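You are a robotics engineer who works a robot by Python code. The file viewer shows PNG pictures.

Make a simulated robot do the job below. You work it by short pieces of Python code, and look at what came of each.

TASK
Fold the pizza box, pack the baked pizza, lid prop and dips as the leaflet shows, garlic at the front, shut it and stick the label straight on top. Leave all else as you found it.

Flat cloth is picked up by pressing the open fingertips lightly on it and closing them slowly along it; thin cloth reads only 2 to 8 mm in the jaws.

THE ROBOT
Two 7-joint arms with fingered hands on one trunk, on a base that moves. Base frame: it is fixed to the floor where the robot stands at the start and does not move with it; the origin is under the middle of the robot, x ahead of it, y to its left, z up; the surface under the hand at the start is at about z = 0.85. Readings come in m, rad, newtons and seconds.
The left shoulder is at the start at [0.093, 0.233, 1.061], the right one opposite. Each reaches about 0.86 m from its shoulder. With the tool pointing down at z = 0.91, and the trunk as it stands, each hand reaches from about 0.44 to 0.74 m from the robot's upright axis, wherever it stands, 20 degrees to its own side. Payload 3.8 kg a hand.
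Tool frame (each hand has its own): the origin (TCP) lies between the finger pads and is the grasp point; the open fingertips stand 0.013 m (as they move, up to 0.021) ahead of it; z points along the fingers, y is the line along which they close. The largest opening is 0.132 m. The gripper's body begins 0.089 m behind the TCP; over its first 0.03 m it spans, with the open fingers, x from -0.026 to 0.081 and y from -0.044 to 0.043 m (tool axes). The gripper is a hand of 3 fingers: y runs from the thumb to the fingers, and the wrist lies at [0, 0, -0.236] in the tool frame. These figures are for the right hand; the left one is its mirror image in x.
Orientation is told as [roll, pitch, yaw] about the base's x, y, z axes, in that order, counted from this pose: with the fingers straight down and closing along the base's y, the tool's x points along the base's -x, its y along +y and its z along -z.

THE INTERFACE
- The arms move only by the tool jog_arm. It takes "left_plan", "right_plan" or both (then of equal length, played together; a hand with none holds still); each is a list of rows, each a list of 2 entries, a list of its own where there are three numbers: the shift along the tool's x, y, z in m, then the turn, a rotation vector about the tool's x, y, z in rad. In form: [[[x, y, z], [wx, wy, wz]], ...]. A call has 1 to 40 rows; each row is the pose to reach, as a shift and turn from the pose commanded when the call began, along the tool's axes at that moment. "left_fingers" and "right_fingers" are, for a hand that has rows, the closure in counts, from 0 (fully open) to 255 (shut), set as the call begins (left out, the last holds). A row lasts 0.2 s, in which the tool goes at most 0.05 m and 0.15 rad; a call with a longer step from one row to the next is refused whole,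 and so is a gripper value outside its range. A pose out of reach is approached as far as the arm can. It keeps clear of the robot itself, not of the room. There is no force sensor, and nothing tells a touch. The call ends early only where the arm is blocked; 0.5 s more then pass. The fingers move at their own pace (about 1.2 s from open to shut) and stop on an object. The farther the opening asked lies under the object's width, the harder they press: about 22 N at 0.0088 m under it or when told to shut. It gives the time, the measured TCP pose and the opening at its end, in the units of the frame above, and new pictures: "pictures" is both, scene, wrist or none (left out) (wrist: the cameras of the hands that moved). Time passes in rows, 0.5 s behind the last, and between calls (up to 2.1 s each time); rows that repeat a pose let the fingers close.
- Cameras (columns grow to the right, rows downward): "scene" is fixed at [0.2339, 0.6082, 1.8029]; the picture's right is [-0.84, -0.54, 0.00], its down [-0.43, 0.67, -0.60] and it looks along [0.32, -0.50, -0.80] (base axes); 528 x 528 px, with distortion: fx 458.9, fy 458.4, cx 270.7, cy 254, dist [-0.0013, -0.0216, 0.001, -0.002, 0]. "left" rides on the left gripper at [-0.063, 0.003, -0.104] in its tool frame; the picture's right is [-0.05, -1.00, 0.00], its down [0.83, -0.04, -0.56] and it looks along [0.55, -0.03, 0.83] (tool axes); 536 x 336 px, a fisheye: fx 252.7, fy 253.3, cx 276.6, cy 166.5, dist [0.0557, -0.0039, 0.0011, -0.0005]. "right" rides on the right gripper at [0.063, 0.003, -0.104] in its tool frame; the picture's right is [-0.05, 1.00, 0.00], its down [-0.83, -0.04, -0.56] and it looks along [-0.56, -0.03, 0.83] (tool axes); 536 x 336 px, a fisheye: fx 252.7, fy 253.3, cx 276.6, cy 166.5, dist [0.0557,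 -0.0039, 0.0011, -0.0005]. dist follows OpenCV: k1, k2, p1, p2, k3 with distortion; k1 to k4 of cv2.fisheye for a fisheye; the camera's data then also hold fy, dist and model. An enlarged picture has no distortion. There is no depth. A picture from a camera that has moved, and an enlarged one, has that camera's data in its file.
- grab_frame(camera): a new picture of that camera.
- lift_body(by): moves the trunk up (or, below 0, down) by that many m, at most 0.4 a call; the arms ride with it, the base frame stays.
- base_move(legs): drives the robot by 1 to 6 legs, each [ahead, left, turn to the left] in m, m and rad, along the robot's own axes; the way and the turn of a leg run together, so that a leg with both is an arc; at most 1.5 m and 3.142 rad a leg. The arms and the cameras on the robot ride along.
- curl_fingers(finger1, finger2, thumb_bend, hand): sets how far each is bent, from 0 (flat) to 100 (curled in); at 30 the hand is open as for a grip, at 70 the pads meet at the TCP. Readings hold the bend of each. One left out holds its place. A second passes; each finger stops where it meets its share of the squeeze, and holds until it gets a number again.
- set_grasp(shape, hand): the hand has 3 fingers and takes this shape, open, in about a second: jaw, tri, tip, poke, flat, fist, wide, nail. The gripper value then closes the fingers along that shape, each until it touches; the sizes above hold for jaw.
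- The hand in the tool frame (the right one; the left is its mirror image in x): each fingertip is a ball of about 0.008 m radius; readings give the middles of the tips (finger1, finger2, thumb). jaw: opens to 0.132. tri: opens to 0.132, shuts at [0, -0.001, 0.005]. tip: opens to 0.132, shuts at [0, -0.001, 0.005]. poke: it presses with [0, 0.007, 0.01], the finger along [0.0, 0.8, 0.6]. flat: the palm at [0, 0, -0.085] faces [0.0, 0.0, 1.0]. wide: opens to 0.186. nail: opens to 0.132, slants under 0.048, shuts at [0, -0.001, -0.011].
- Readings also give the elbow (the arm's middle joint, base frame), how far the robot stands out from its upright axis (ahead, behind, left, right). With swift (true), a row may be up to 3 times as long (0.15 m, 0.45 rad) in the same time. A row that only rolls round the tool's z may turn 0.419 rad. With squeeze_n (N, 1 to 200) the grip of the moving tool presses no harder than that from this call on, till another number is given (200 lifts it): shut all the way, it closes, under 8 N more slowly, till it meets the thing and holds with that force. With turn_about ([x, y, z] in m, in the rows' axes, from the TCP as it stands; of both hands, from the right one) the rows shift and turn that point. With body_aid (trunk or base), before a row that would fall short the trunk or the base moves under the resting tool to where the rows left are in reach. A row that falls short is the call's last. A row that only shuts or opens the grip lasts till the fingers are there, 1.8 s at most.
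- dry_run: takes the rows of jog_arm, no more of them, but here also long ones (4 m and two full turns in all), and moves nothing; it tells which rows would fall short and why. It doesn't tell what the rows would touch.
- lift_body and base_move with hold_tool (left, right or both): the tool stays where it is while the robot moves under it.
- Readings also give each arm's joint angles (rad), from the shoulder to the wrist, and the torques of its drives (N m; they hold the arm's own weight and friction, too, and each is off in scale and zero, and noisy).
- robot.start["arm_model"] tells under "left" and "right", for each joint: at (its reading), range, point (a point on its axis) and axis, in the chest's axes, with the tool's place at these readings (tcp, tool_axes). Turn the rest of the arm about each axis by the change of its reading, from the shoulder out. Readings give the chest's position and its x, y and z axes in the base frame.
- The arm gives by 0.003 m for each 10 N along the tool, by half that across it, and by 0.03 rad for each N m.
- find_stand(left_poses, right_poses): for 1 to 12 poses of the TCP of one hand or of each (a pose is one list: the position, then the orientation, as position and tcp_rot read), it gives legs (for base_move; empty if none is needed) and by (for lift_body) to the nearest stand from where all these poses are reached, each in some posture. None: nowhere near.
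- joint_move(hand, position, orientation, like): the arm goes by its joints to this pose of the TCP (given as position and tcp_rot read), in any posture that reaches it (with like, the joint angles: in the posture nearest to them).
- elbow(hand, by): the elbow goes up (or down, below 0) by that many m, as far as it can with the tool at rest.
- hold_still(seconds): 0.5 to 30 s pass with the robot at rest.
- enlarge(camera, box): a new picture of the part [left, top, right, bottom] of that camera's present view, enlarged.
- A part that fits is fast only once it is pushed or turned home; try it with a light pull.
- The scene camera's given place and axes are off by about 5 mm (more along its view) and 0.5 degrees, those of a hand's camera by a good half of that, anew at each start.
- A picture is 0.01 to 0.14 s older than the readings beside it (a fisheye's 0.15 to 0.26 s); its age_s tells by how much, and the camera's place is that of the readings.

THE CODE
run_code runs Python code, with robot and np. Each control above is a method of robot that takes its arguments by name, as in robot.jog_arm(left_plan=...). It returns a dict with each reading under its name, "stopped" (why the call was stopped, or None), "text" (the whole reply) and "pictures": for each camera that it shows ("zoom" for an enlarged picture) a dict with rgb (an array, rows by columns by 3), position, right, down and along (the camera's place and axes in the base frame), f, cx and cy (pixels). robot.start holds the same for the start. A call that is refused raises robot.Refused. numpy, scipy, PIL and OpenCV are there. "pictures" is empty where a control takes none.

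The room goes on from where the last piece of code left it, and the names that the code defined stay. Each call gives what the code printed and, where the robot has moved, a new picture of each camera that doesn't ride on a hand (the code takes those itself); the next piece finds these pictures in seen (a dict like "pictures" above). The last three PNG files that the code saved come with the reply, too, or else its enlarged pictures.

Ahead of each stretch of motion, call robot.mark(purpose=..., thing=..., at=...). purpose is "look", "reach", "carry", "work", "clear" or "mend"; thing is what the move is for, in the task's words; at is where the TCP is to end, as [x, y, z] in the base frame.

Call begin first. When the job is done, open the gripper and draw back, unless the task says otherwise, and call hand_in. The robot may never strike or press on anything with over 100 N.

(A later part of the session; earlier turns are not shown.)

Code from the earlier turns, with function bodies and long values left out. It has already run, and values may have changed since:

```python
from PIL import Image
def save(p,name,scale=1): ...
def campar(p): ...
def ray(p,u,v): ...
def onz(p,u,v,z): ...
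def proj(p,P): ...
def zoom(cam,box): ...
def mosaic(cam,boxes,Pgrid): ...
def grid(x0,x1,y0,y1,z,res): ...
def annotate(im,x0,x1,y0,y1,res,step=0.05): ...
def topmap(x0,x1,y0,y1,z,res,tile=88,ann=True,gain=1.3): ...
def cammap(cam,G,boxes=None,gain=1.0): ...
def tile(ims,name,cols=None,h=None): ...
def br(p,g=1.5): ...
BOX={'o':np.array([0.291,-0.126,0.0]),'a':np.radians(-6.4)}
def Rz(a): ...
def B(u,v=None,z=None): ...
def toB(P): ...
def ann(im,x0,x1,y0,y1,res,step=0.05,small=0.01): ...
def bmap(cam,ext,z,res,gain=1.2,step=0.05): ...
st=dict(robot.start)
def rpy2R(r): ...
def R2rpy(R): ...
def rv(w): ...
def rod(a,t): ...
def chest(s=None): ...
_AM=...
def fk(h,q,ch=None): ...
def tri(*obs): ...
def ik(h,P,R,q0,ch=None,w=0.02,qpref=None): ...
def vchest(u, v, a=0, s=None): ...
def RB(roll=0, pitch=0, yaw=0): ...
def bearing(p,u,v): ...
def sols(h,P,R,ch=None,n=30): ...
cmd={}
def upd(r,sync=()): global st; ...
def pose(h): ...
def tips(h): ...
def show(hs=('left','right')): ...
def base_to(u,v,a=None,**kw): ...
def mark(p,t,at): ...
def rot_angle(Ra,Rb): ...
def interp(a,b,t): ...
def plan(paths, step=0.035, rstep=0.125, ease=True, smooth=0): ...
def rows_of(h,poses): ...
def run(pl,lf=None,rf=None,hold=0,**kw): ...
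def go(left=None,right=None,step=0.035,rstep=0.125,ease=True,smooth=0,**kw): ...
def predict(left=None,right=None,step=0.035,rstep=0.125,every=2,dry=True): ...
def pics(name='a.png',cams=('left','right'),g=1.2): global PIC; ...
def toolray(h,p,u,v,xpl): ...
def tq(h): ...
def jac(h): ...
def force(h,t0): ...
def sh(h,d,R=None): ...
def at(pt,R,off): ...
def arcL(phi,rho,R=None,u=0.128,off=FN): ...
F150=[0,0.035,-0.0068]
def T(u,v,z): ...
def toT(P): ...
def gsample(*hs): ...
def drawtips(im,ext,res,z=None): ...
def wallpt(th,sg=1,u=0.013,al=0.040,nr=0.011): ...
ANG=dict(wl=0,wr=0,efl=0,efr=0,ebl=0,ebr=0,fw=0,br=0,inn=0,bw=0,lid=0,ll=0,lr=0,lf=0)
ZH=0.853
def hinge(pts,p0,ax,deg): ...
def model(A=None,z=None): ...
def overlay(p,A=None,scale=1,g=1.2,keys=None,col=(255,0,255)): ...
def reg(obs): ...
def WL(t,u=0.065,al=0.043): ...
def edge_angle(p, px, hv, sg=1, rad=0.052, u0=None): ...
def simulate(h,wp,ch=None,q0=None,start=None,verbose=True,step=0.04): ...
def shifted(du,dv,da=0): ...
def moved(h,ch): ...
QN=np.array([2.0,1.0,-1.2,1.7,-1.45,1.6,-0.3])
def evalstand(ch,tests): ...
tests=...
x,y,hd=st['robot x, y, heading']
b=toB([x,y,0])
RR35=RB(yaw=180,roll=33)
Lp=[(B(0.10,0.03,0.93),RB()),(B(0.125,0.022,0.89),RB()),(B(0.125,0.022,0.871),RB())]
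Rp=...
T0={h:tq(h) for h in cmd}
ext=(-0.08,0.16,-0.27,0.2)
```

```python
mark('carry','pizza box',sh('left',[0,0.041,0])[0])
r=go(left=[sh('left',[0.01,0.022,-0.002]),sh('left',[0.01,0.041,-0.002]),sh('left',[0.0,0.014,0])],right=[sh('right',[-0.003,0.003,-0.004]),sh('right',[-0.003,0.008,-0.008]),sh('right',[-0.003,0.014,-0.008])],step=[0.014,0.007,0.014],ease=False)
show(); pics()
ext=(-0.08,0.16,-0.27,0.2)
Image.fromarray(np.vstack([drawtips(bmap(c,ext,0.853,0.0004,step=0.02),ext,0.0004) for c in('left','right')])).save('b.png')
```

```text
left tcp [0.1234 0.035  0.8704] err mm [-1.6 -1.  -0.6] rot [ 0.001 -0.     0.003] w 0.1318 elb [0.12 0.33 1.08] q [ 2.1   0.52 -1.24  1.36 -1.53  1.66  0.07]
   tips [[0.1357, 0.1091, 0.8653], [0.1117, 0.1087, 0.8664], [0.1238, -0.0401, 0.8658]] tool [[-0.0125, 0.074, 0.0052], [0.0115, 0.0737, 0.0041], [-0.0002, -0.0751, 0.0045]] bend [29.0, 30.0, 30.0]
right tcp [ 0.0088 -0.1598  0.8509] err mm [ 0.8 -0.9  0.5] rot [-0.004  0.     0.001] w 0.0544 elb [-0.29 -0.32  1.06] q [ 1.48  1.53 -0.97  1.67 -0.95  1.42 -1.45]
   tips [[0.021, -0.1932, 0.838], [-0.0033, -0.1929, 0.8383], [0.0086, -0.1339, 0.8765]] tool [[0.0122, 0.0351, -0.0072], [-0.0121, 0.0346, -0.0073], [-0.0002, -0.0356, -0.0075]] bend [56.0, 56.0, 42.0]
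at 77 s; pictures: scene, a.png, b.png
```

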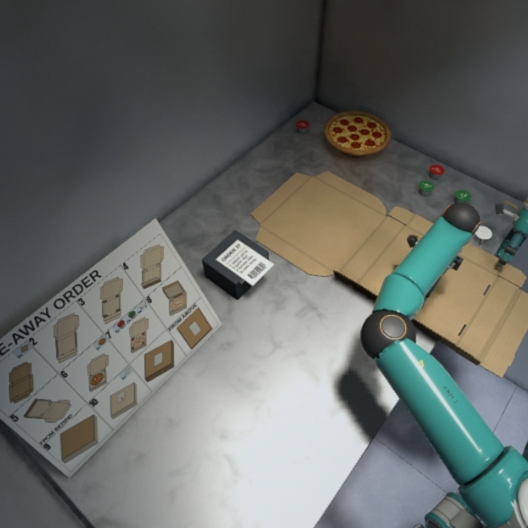

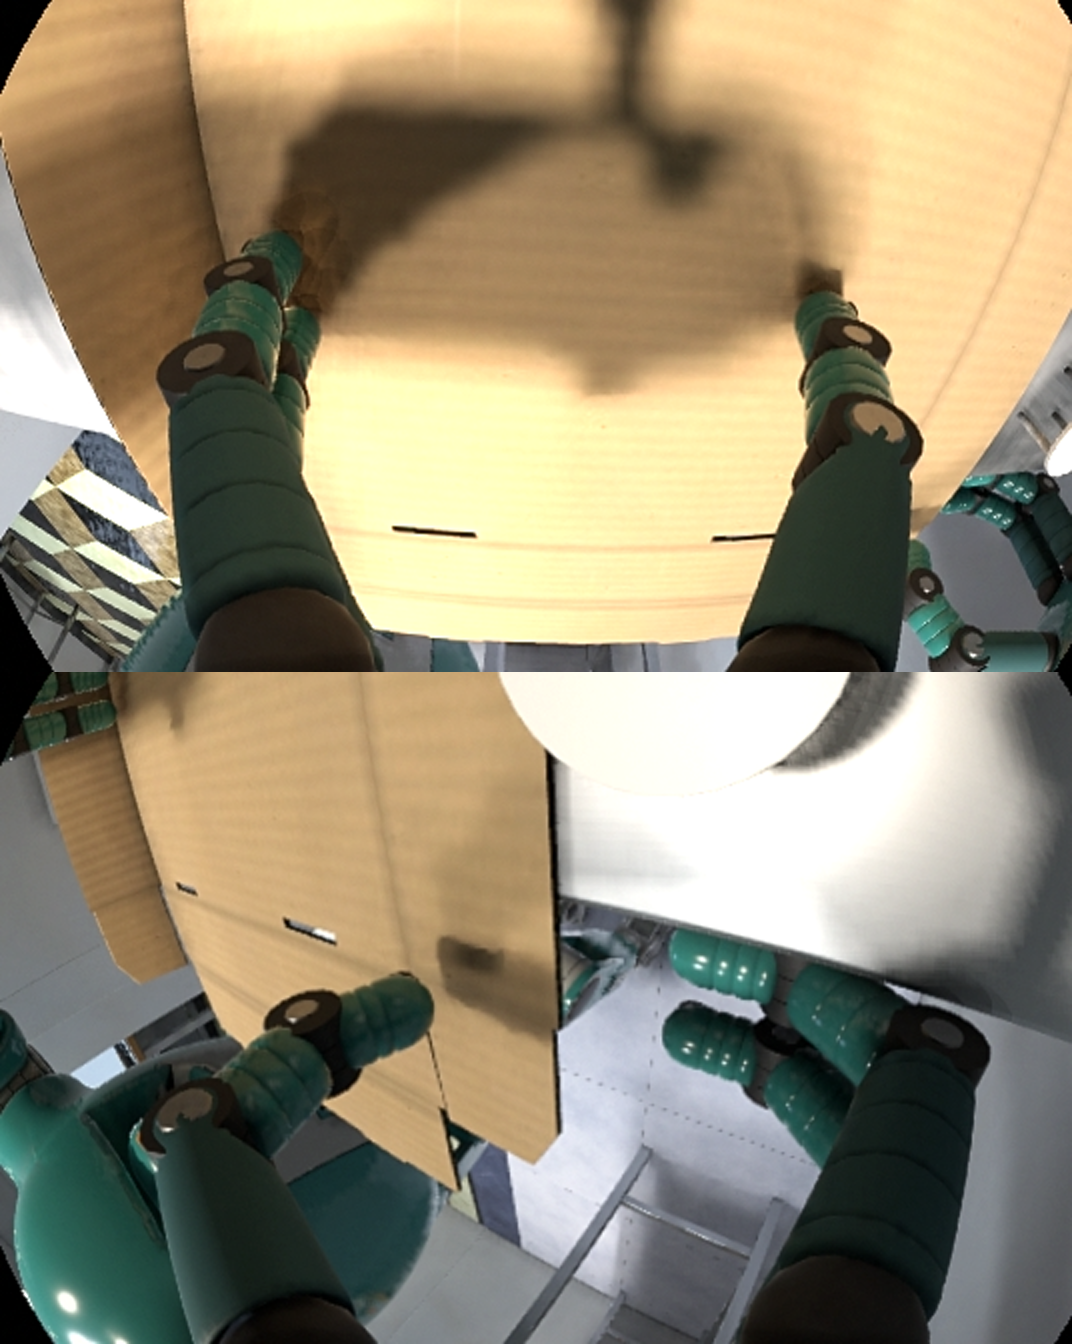

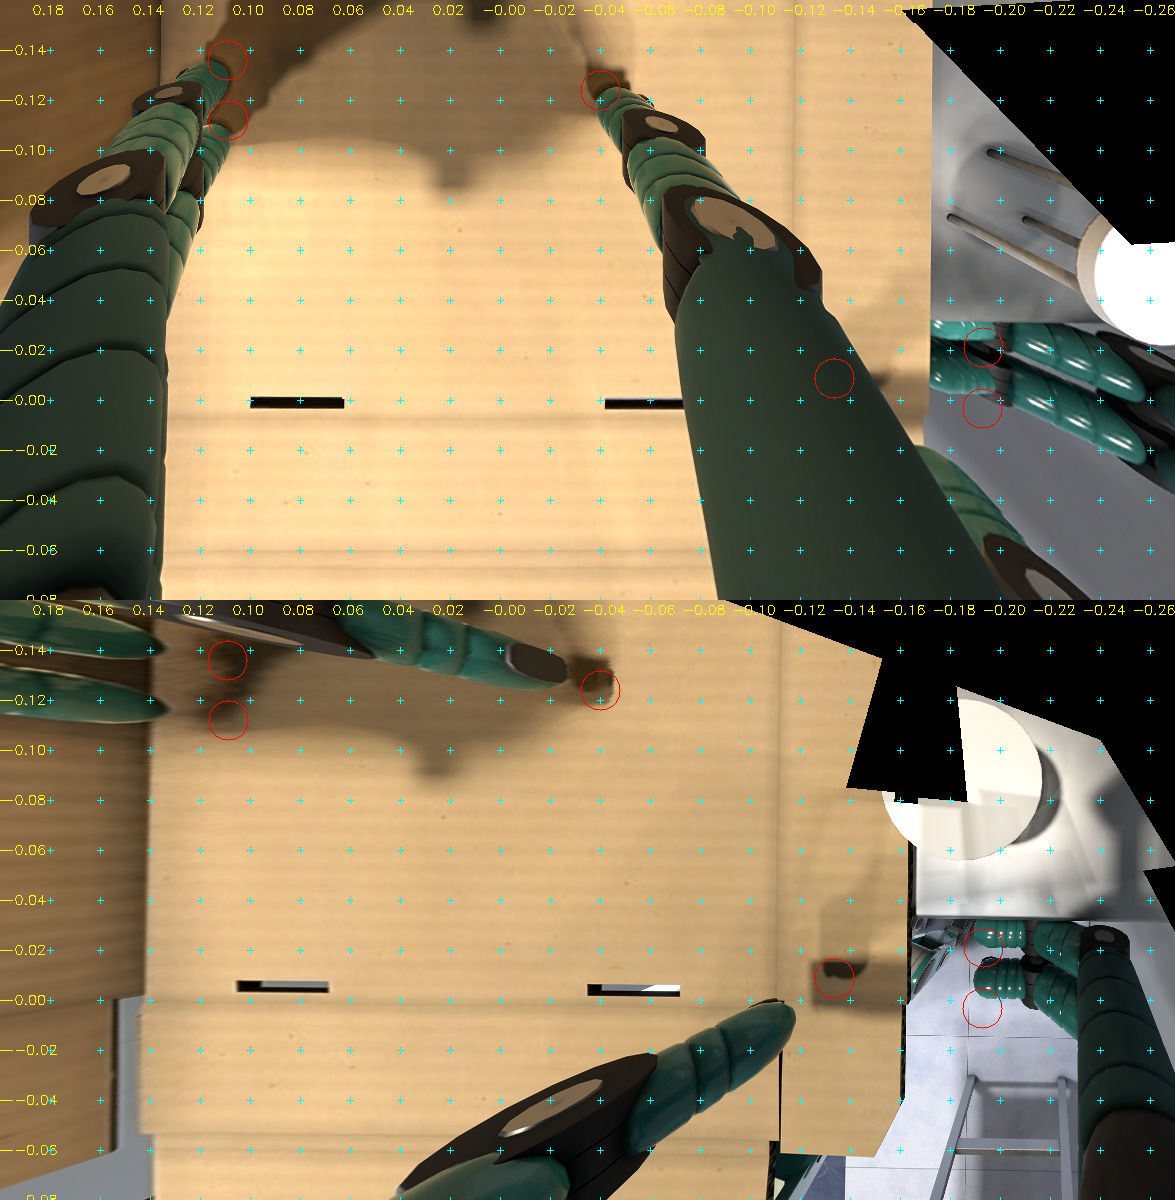

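```python
BOX['o']=B(-0.004,0.014,0); BOX['a']+=-0.010
def WR(t,u=0.06,al=0.043): return at(wallpt(t,-1,u=u,al=al),RB(yaw=180,roll=33-18*max(0,t-45)/115),F150)
mark('work','pizza box right side wall',WR(148)[0])
r=go(right=[at((0.011,-0.19,0.837),RR35,F150),at((0.011,-0.168,0.837),RR35,F150)],left=[(B(0.125,0.02,0.866),RB()),(B(0.125,0.02,0.859),RB())],step=0.012,ease=False)
wp=[WR(t,0.011,0.041) for t in (0,15,30,45)]+[WR(60,0.015),WR(80,0.035),WR(100,0.055),WR(120),WR(135),WR(146)]
simulate('right',wp,verbose=False)
r=go(right=wp,step=0.011)
show(); print(force('left',T0['left'])); pics()
Image.fromarray(np.vstack([overlay(PIC[c],dict(wr=140),scale=2) for c in('left','right')])).save('a.png')
```

```text
right min vT -0.338 err 0.0 margin 0.5 elb zmin 1.07
left tcp [0.1252 0.0209 0.8641] err mm [0.2 0.9 5.1] rot [ 0.004 -0.006 -0.001] w 0.1321 elb [0.12 0.32 1.08] q [ 2.08  0.51 -1.25  1.36 -1.54  1.64  0.06]
   tips [[0.1374, 0.0953, 0.859], [0.113, 0.0946, 0.8596], [0.1254, -0.0542, 0.8592]] tool [[-0.0121, 0.0744, 0.0055], [0.0123, 0.0737, 0.0048], [-0.0002, -0.0751, 0.0045]] bend [30.0, 30.0, 30.0]
right tcp [ 0.0586 -0.0641  0.8935] err mm [-1.4 -2.   4. ] rot [-0.009 -0.004 -0.003] w 0.0531 elb [-0.19 -0.3   1.07] q [ 1.8   1.26 -1.03  1.84 -1.26  1.51 -0.87]
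   tips [[0.0711, -0.0978, 0.8905], [0.0469, -0.0978, 0.8901], [0.0584, -0.0321, 0.9109]] tool [[0.0126, 0.0331, -0.0068], [-0.0116, 0.0333, -0.0065], [-0.0002, -0.0356, -0.0075]] bend [57.0, 57.0, 42.0]
[1.6 3.7 9.8]
at 81 s; pictures: scene, a.png
```

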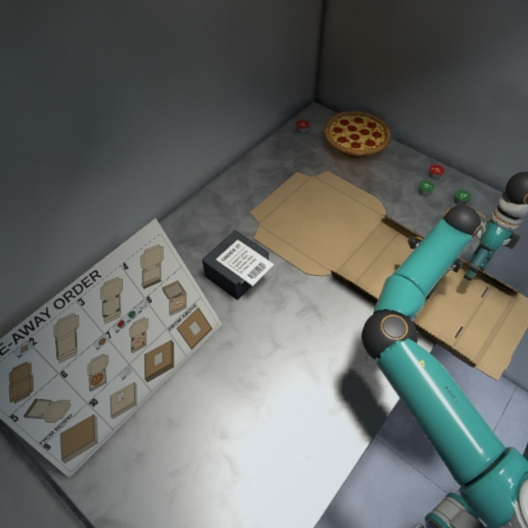

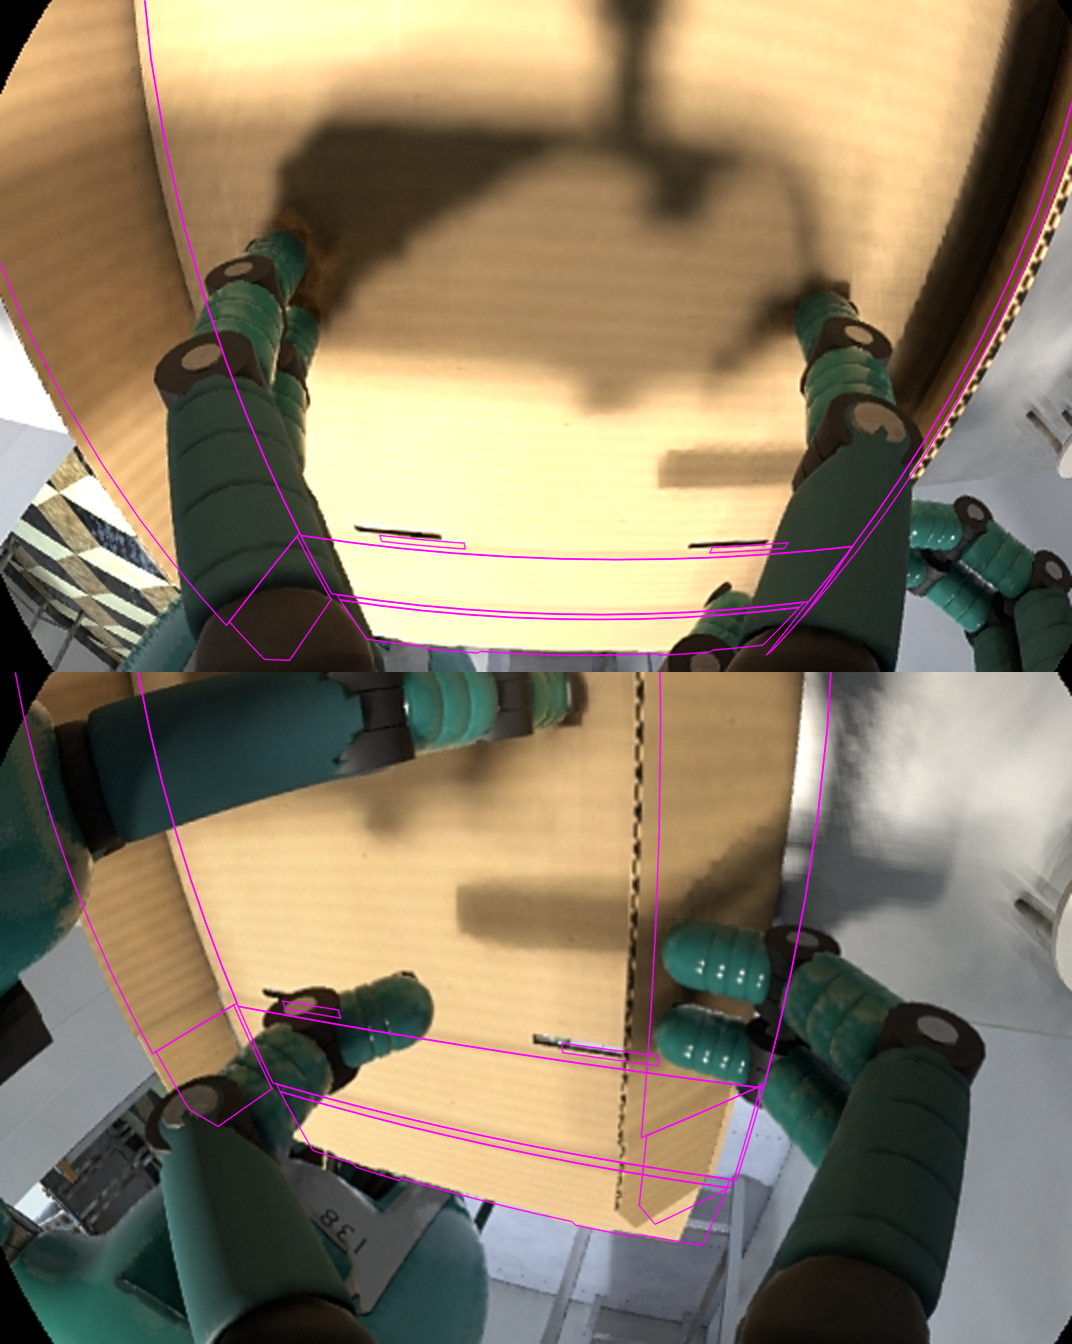

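```python
p=PIC['left']; q=PIC['right']
t,th=reg([(p,(356/2,528/2),(.006,.088)),(p,(440/2,537/2),(.006,.052)),(p,(689/2,546/2),(.006,-.052)),(p,(767/2,542/2),(.006,-.088)),(q,(534/2,(1039-672)/2),(.006,-.052)),(q,(264/2,(993-672)/2),(.006,.088))]); print(t,th)
BOX['o']=B(t[0],t[1],0); BOX['a']+=th
print(edge_angle(q,(634/2,(900-672)/2),-0.127,-1))
r=go(right=[WR(151)],step=0.006); show(('right',)); pics('a.png',('right',)); PA=PIC['right']
r=go(right=[WR(t) for t in (135,115,95,75,62)],step=0.016)
show()
pics()
Image.fromarray(np.vstack([overlay(PA,dict(wr=143),scale=2),overlay(PIC['right'],dict(wr=72),scale=2)])).save('a.png')
Image.fromarray(overlay(zoom('scene',[300,170,528,398]),dict(wr=72),scale=2)).save('b.png')
```

```text
[0.00399981 0.01038658] -0.014543482943704595
[132.2, -147.7]
right tcp [ 0.0606 -0.064   0.8922] err mm [ 0.6 -4.8  5.9] rot [-0.013 -0.002 -0.011] w 0.055 elb [-0.18 -0.3   1.07] q [ 1.81  1.23 -1.04  1.86 -1.28  1.51 -0.81]
   tips [[0.0721, -0.1028, 0.887], [0.0477, -0.1026, 0.8886], [0.0606, -0.0318, 0.9091]] tool [[0.0119, 0.0386, -0.0054], [-0.0125, 0.0382, -0.0071], [-0.0002, -0.0356, -0.0075]] bend [53.0, 54.0, 42.0]
left tcp [0.1222 0.0113 0.8646] err mm [ 1.3 -0.1  5.6] rot [ 0.004 -0.005  0.001] w 0.132 elb [0.11 0.31 1.08] q [ 2.09  0.51 -1.25  1.36 -1.54  1.64  0.06]
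   tips [[0.1327, 0.0862, 0.8594], [0.1092, 0.0833, 0.8578], [0.1236, -0.0638, 0.8597]] tool [[-0.0117, 0.0747, 0.0056], [0.0119, 0.0722, 0.0071], [-0.0002, -0.0751, 0.0045]] bend [30.0, 30.0, 30.0]
right tcp [ 0.0598 -0.1228  0.8973] err mm [-0.2  0.5  0.2] rot [ 0.001 -0.003  0.001] w 0.0532 elb [-0.22 -0.33  1.06] q [ 1.64  1.36 -0.93  1.67 -1.05  1.48 -1.17]
   tips [[0.0721, -0.1558, 0.8859], [0.0475, -0.156, 0.8851], [0.0595, -0.0959, 0.9218]] tool [[0.0122, 0.0343, -0.0069], [-0.0124, 0.0348, -0.0063], [-0.0002, -0.0356, -0.0075]] bend [56.0, 56.0, 42.0]
at 84 s; pictures: scene, a.png, b.png
```

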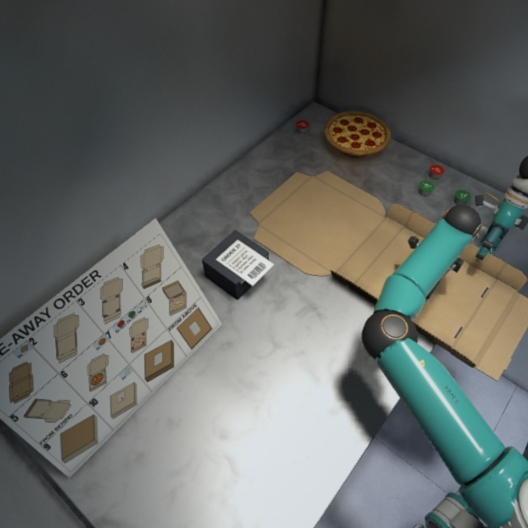

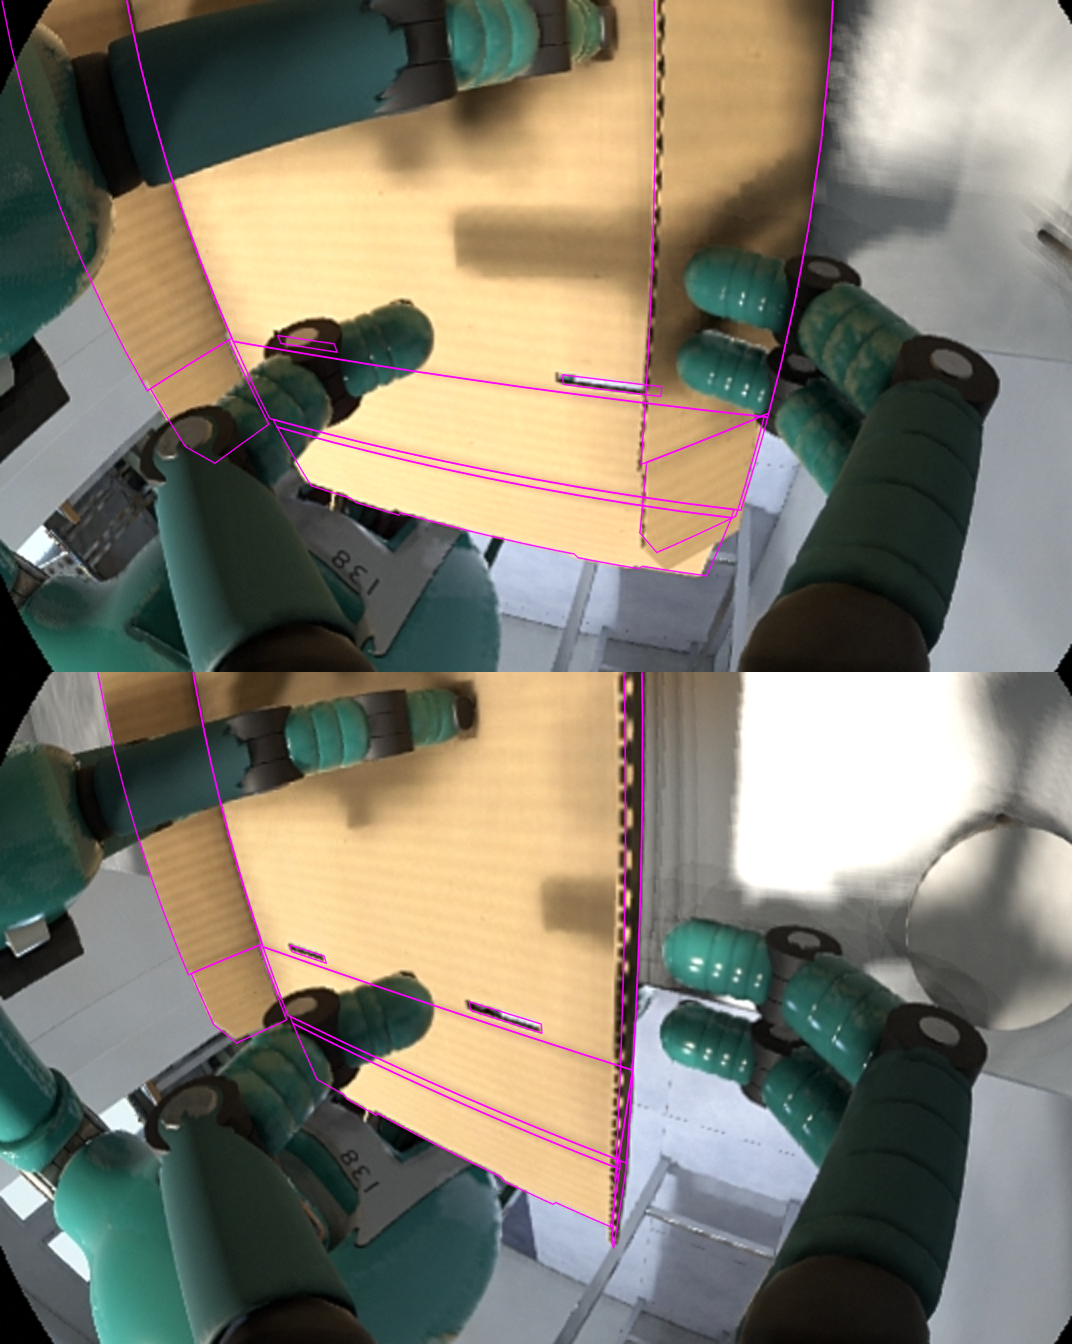

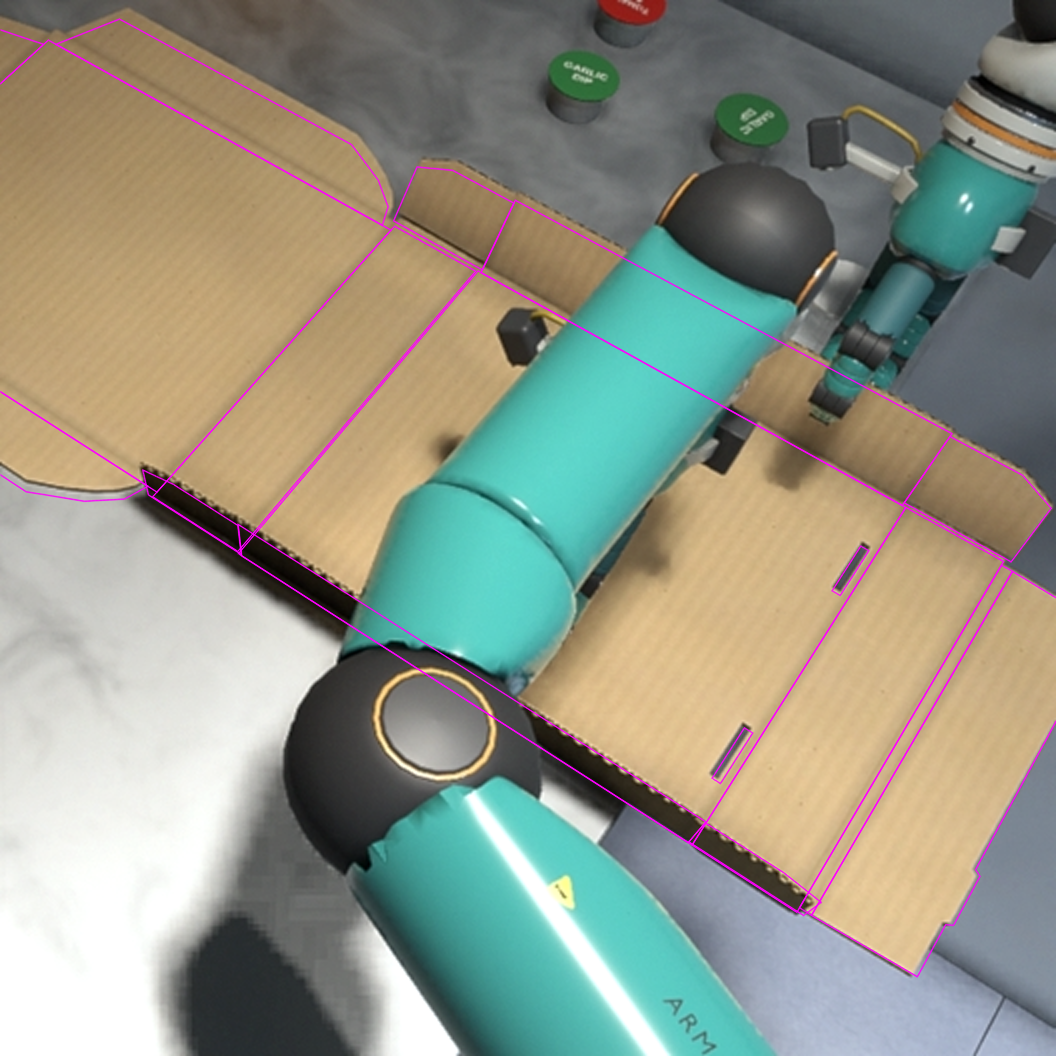

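```python
ANG['wr']=72
CL=np.array([[0.012,0.008,0.005],[-0.012,0.008,0.005],[0,-0.009,0.004]])
def earpose(e,sg,sig,Rr,r=0.040,h=0.032,w=72,extra=0):
    w=np.radians(w); e=np.radians(e); a=np.array([0,sg*np.cos(w),np.sin(w)]); n=np.array([0,-sg*np.sin(w),np.cos(w)]); U=np.array([sig*1.,0,0])
    d=U*np.cos(e)+n*np.sin(e); m=U*np.sin(e)-n*np.cos(e)
    tl=CL@(Rz(-BOX['a'])@Rr).T; c=tl.mean(0); lead=-np.min((tl-c)@m)
    P=np.array([0.002 if sig<0 else 0.26,sg*0.127,0.8525])+a*h+d*r+m*(0.011+lead+extra)-c
    return (B(P),Rr)
Rf=RB(yaw=180,roll=14)
pre=earpose(0,-1,-1,Rf,extra=0.022)
wp=[(pre[0]+[0,0,0.055],Rf),pre]+[earpose(e,-1,-1,Rf) for e in (0,25,50,75,100,120,138)]
for w in wp: print(toB(w[0]).round(3))
simulate('right',wp,verbose=False)
mark('reach','pizza box front right ear',pre[0])
r=go(right=[sh('right',[-0.005,-0.006,0.02]),(pre[0]+[0,0.01,0.06],Rf)],step=0.025)
r=upd(robot.curl_fingers(hand='right',finger1=69,finger2=69,thumb_bend=69))
show(('right',)); pics()
```

```text
[-0.038 -0.178  0.929]
[-0.038 -0.178  0.874]
[-0.038 -0.157  0.881]
[-0.043 -0.138  0.887]
[-0.038 -0.118  0.894]
[-0.029 -0.104  0.898]
[-0.014 -0.094  0.901]
[ 0.001 -0.091  0.902]
[ 0.016 -0.094  0.902]
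right min vT -0.338 err 0.0 margin 0.36 elb zmin 1.08
right tcp [-0.0388 -0.1688  0.933 ] err mm [ 0.3 -0.8 -1.3] rot [ 0.003 -0.     0.001] w 0.0139 elb [-0.31 -0.34  1.12] q [ 1.71  1.68 -0.92  2.01 -1.09  1.58 -1.05]
   tips [[-0.0269, -0.1841, 0.9273], [-0.0504, -0.1842, 0.9256], [-0.0387, -0.1564, 0.9315]] tool [[0.0119, 0.0163, 0.0018], [-0.0116, 0.0168, 0.0034], [0.0001, -0.0116, 0.0045]] bend [67.0, 66.0, 68.0]
at 87 s; pictures: scene, a.png
```

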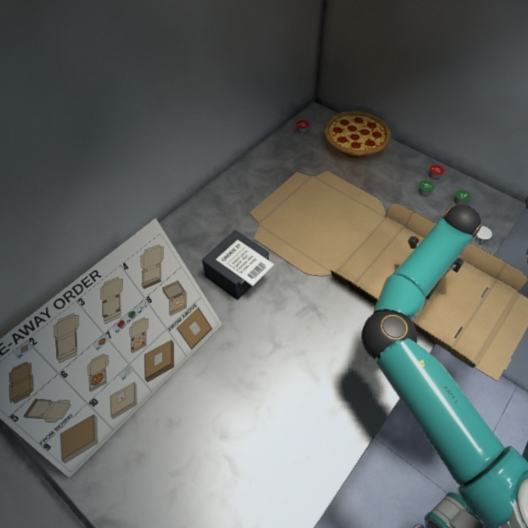

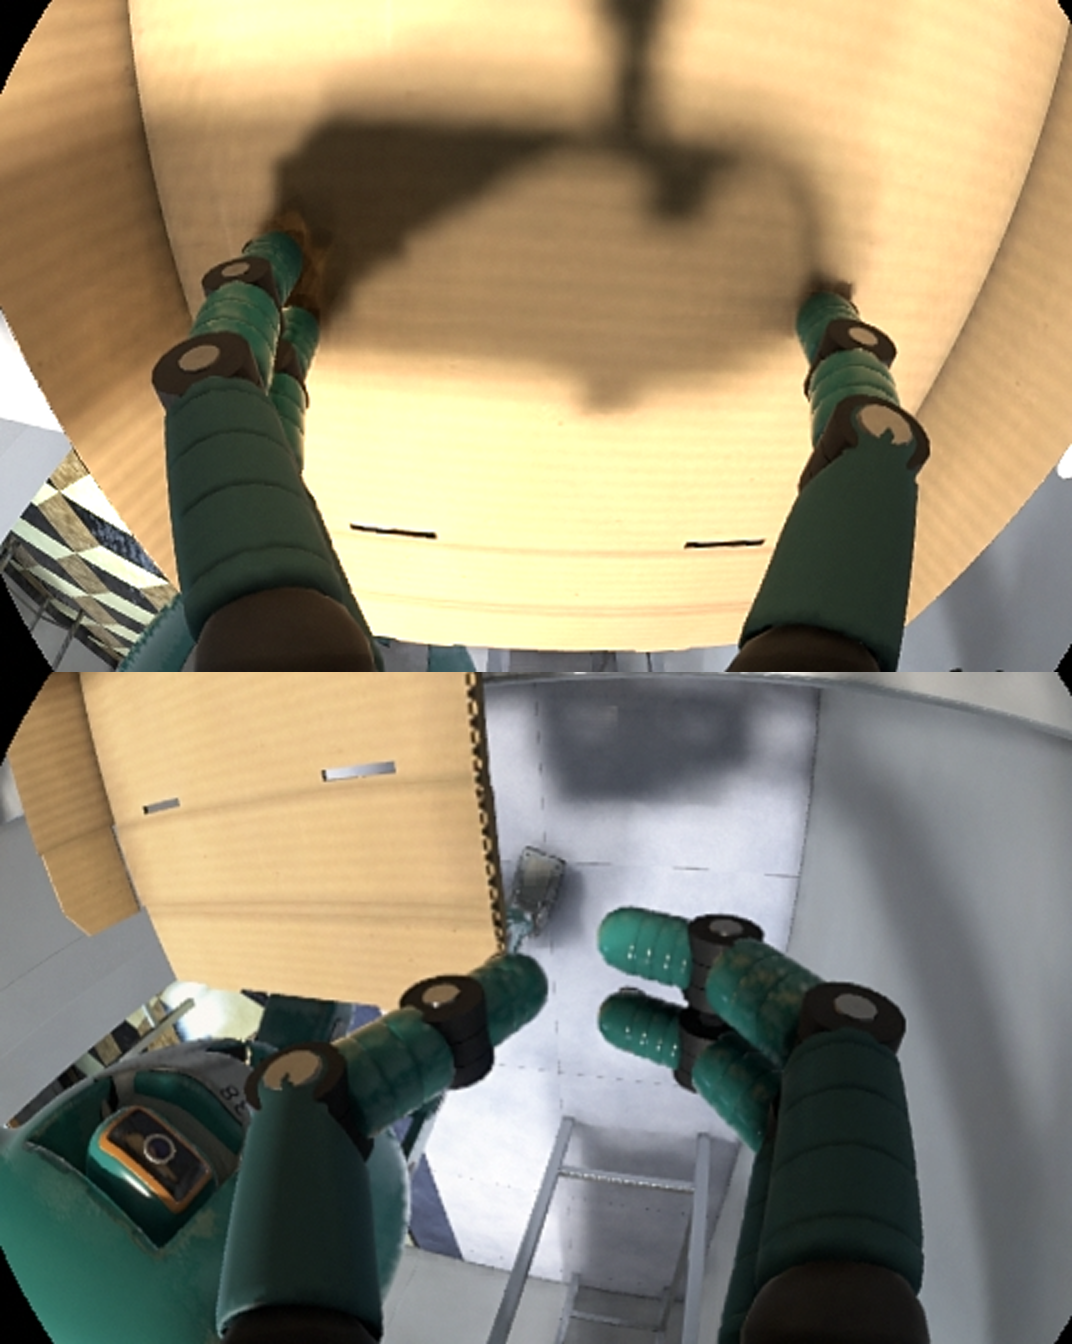

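```python
p=PIC['right']
for nm,(u,v),x in (('f dist',(724,928-672),0.020),('f mid',(853,1006-672),0.022),('t dist',(440,993-672),0.008),('t mid',(296,1073-672),0.010)):
    print(nm,toolray('right',p,u/2,v/2,x).round(4))
def handpts(fT,fD,fM,tT,tD,tM,fK=(0.034,-0.108),tK=(-0.034,-0.106)):
    out=[]
    for xs,(a,b,c,d) in (((0.012,-0.012),(fT,fD,fM,fK)),((0,),(tT,tD,tM,tK))):
        for x in xs:
            for (p0,p1,r0,r1,n) in ((a,b,.008,.0095,5),(b,c,.0095,.011,5),(c,d,.011,.012,6)):
                for t in np.linspace(0,1,n,endpoint=False): out.append([x,*(np.array(p0)*(1-t)+np.array(p1)*t),r0+(r1-r0)*t])
    return np.array(out)
def polydist(Q,poly):
    # distance of points to a flat convex polygon (top-surface outline)
    n=np.cross(poly[1]-poly[0],poly[2]-poly[1]); n/=np.linalg.norm(n); c=poly.mean(0)
    hgt=(Q-poly[0])@n; inside=np.ones(len(Q),bool); best=np.full(len(Q),9.)
    for a,b in zip(poly,np.roll(poly,-1,0)):
        e=b-a; t=np.clip((Q-a)@e/(e@e),0,1); best=np.minimum(best,np.linalg.norm(Q-a-t[:,None]*e,axis=1))
        m=np.cross(n,e); m*=np.sign((c-a)@m); inside&=((Q-a)@m>=-1e-9)
    return np.where(inside,np.abs(hgt),best)
def clear(pose_,HP,poly,th=0.002):
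    Q=toB(pose_[0]+HP[:,:3]@pose_[1].T); return float(np.min(polydist(Q,poly)-HP[:,3]-th))
r=robot.grab_frame(camera='right'); print(r['text'][:300])
```

```text
f dist [ 0.02    0.0338 -0.0144]
f mid [ 0.022   0.0455 -0.0465]
t dist [ 0.008  -0.0255 -0.0152]
t mid [ 0.01   -0.047  -0.0428]
taken
at 87 s; pictures: none, as the robot has not moved
```

```python
HP69=handpts((0.0165,0.0026),(0.034,-0.0144),(0.0455,-0.0465),(-0.0116,0.0045),(-0.0255,-0.015),(-0.047,-0.043))
def earpose(e,sg,sig,Rr,r=0.040,h=0.032,w=72,extra=0,HP=HP69):
    key='e'+('f' if sig<0 else 'b')+('l' if sg>0 else 'r'); poly=model({key:e,'w'+key[2]:w},z=ZH-0.0015)[key]
    w=np.radians(w); e=np.radians(e); a=np.array([0,sg*np.cos(w),np.sin(w)]); n=np.array([0,-sg*np.sin(w),np.cos(w)]); U=np.array([sig*1.,0,0])
    d=U*np.cos(e)+n*np.sin(e); m=U*np.sin(e)-n*np.cos(e)
    P0=np.array([0.002 if sig<0 else 0.26,sg*0.127,0.8525])+a*h+d*r+np.array([0,0,0.004])
    s=0.07
    while s>0 and clear((B(P0+m*s),Rr),HP,poly,0.0015)>0: s-=0.0005
    return (B(P0+m*(s+extra)),Rr)
pre=earpose(0,-1,-1,Rf,extra=0.008,h=0.036)
wp=[pre]+[earpose(e,-1,-1,Rf,w=w_,h=0.034) for e,w_ in ((0,76),(25,82),(50,80),(75,76),(100,72),(120,68),(140,66))]
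for w in wp: print(toB(w[0]).round(3))
mark('work','pizza box front right ear',wp[-1][0])
r=go(right=wp,step=[0.025]+[0.013]*7)
show(('right',)); pics()
Image.fromarray(np.vstack([overlay(PIC[c],dict(efr=140,wr=66),scale=2) for c in('left','right')])).save('a.png')
```

```text
[-0.038 -0.185  0.875]
[-0.038 -0.174  0.88 ]
[-0.047 -0.142  0.889]
[-0.042 -0.118  0.893]
[-0.026 -0.102  0.898]
[-0.02  -0.095  0.903]
[-0.009 -0.091  0.908]
[ 0.007 -0.089  0.91 ]
right tcp [ 0.0079 -0.088   0.9103] err mm [ 1.   1.3 -0.2] rot [ 0.001 -0.     0.001] w 0.0077 elb [-0.22 -0.32  1.09] q [ 1.8   1.4  -0.98  2.02 -1.2   1.55 -0.8 ]
   tips [[0.0192, -0.0958, 0.9033], [-0.0041, -0.0965, 0.9026], [0.0086, -0.0773, 0.9089]] tool [[0.0113, 0.0092, 0.0049], [-0.012, 0.01, 0.0054], [0.0007, -0.0101, 0.004]] bend [69.0, 69.0, 69.0]
at 90 s; pictures: scene, a.png
```

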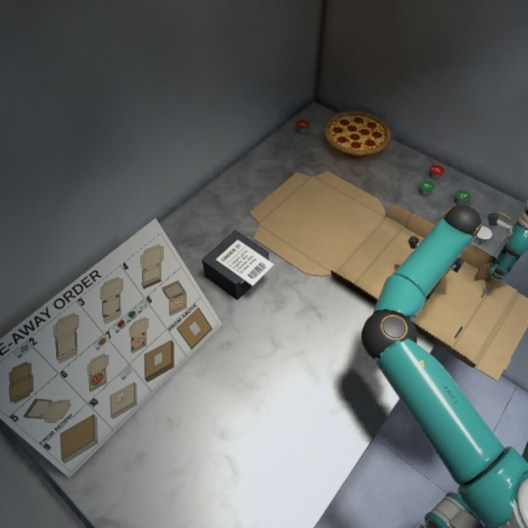

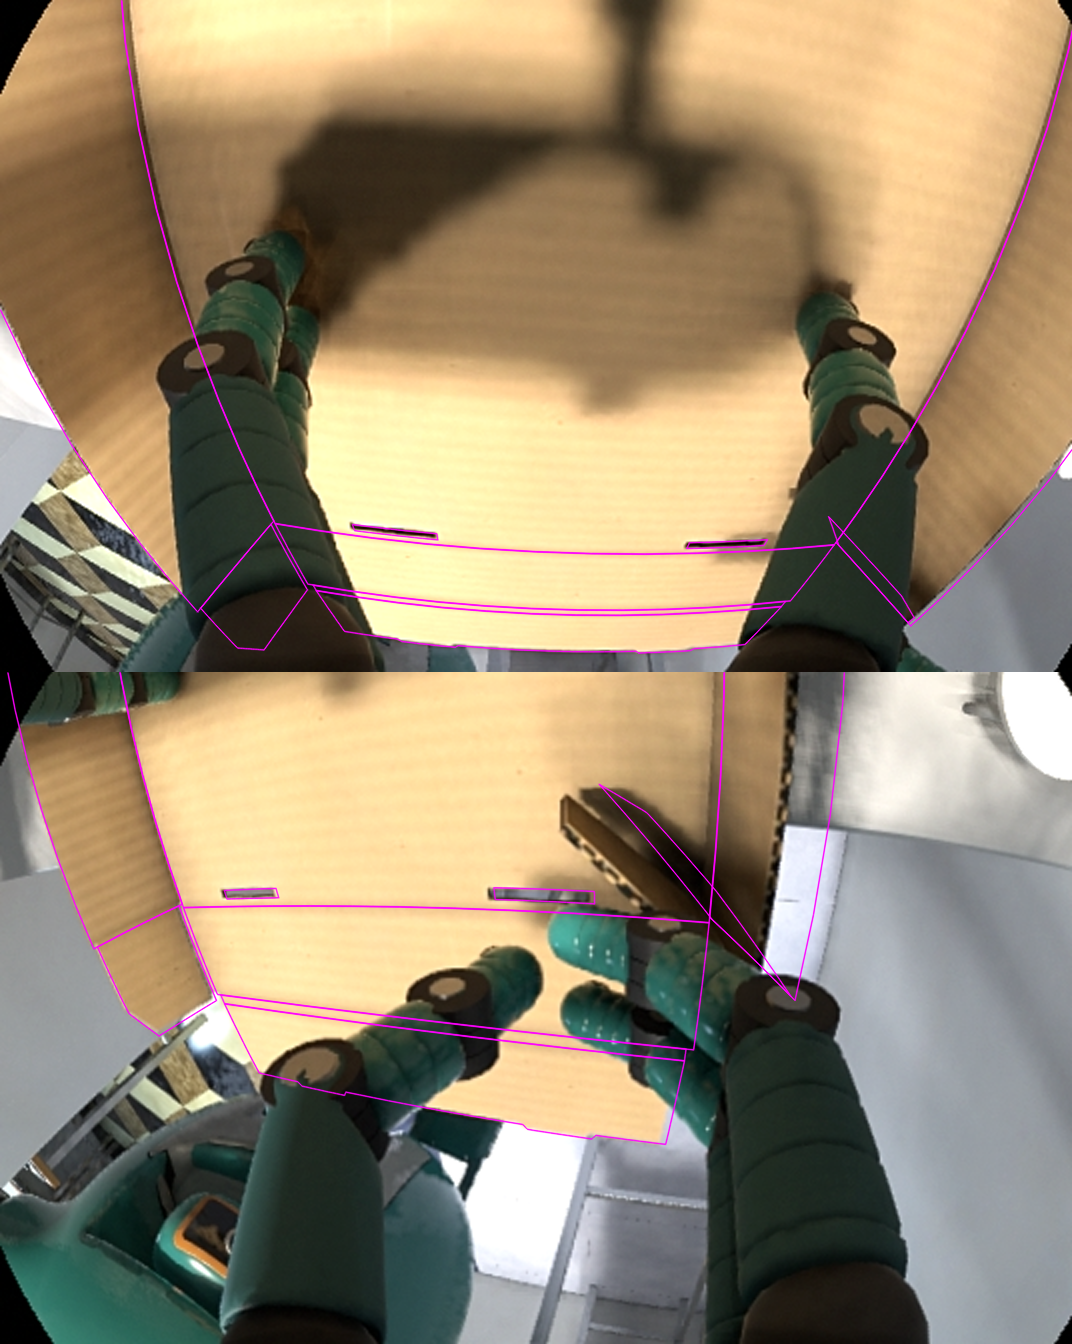

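```python
p=PIC['right']
for nm,(u,v),x in (('f dist',(667,924-672),0.020),('f mid',(787,999-672),0.022),('t dist',(446,987-672),0.008),('t mid',(313,1067-672),0.010)):
    print(nm,toolray('right',p,u/2,v/2,x).round(4))
r=go(right=[sh('right',[0.012,-0.005,-0.002]),sh('right',[0.022,-0.014,-0.003])],step=0.008,ease=False)
show(('right',)); pics()
Image.fromarray(np.vstack([overlay(PIC[c],dict(efr=155,wr=70),scale=2) for c in('left','right')])).save('a.png')
```

```text
f dist [ 0.02    0.0238 -0.0148]
f mid [ 0.022   0.0361 -0.0459]
t dist [ 0.008  -0.022  -0.0151]
t mid [ 0.01   -0.041  -0.0429]
right tcp [ 0.0299 -0.1028  0.908 ] err mm [1.  0.5 0.5] rot [-0.     0.001  0.   ] w 0.0118 elb [-0.22 -0.32  1.08] q [ 1.8   1.37 -0.99  1.92 -1.23  1.57 -0.87]
   tips [[0.0419, -0.1144, 0.8979], [0.0179, -0.1112, 0.9004], [0.0306, -0.092, 0.9066]] tool [[0.012, 0.0137, 0.007], [-0.012, 0.01, 0.0054], [0.0007, -0.0101, 0.004]] bend [66.0, 69.0, 69.0]
at 92 s; pictures: scene, a.png
```

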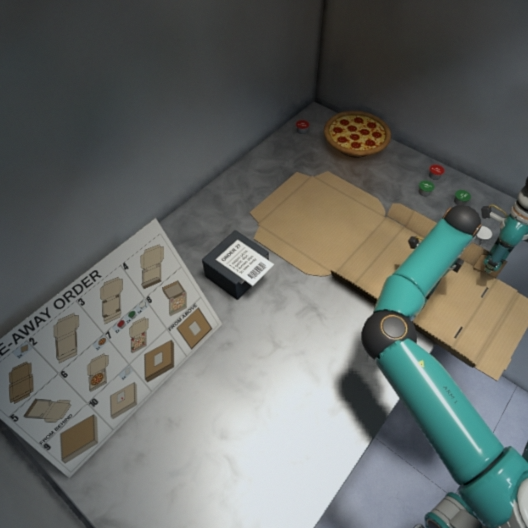

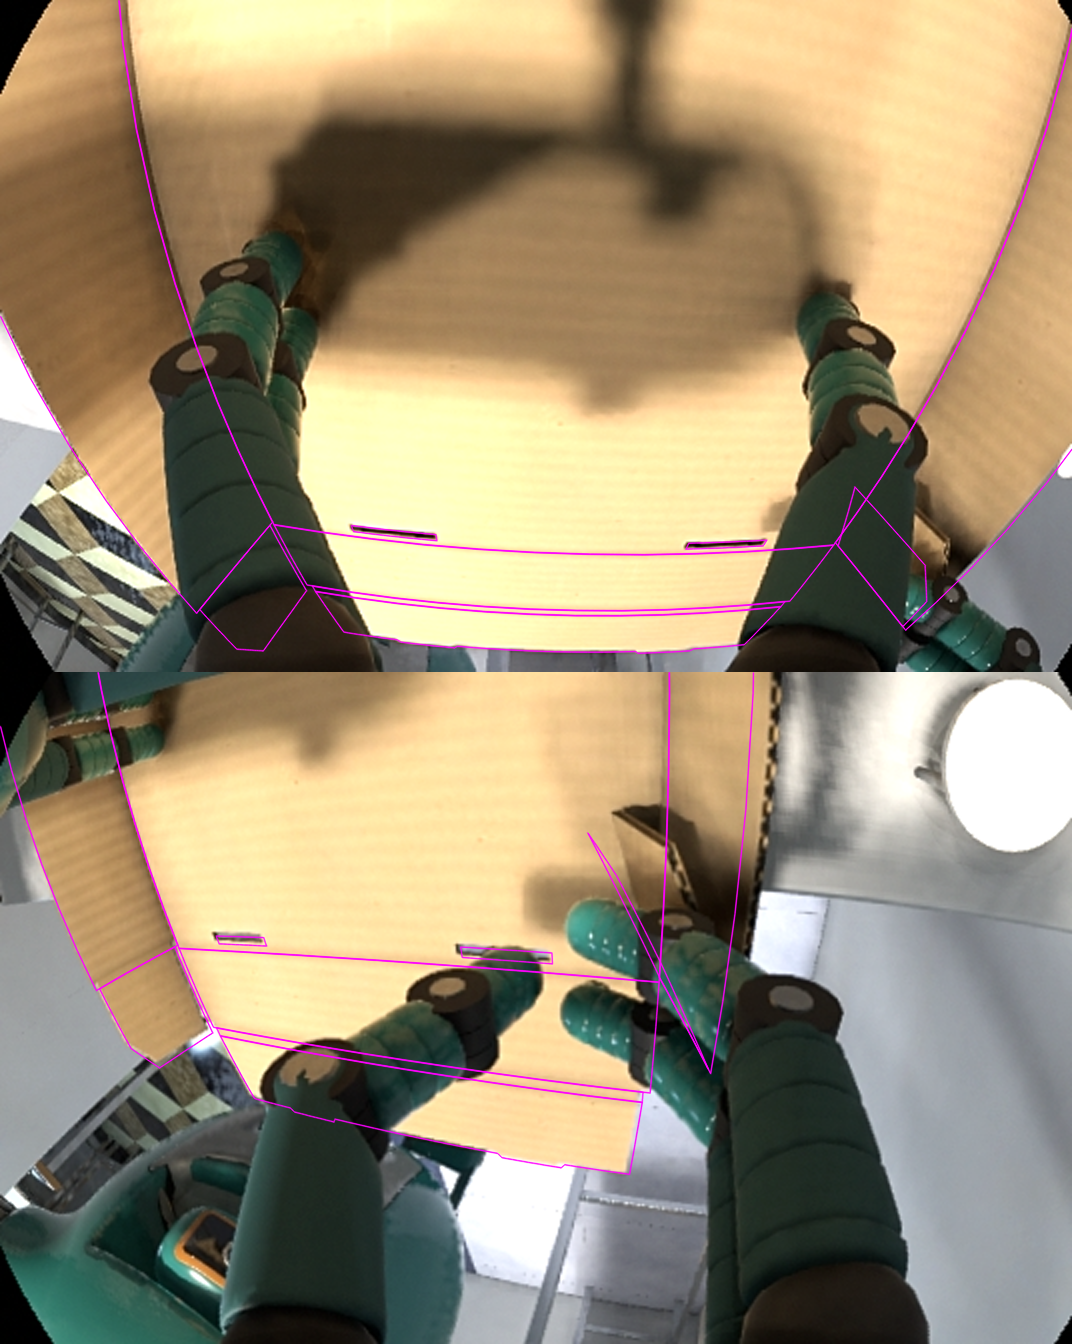

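```python
Rv=RB(yaw=180,roll=2)
r=go(right=[(B(0.031,-0.120,0.902),Rv)],step=0.008,rstep=0.08,ease=False)
show(('right',)); pics(); PA=PIC['right']
wp=[(B(0.022,-0.095,0.903),Rv),(B(-0.005,-0.085,0.905),Rv),(B(-0.035,-0.095,0.91),Rv),(B(-0.035,-0.10,0.94),RB(yaw=180,roll=5,pitch=-3))]
r=go(right=wp,step=0.02,smooth=0.5)
pics()
Image.fromarray(np.vstack([overlay(PA,dict(efr=172,wr=65),scale=2),overlay(PIC['right'],dict(efr=85),scale=2)])).save('a.png')
```

```text
right tcp [ 0.032  -0.1191  0.9017] err mm [ 1.   0.9 -0.3] rot [ 0.001 -0.     0.001] w 0.0097 elb [-0.2  -0.31  1.09] q [ 1.87  1.32 -1.05  1.95 -1.37  1.68 -0.79]
   tips [[0.0437, -0.1298, 0.8954], [0.02, -0.1289, 0.8959], [0.0327, -0.1088, 0.8981]] tool [[0.0117, 0.011, 0.0059], [-0.012, 0.01, 0.0054], [0.0007, -0.0101, 0.004]] bend [68.0, 69.0, 69.0]
at 95 s; pictures: scene, a.png
```

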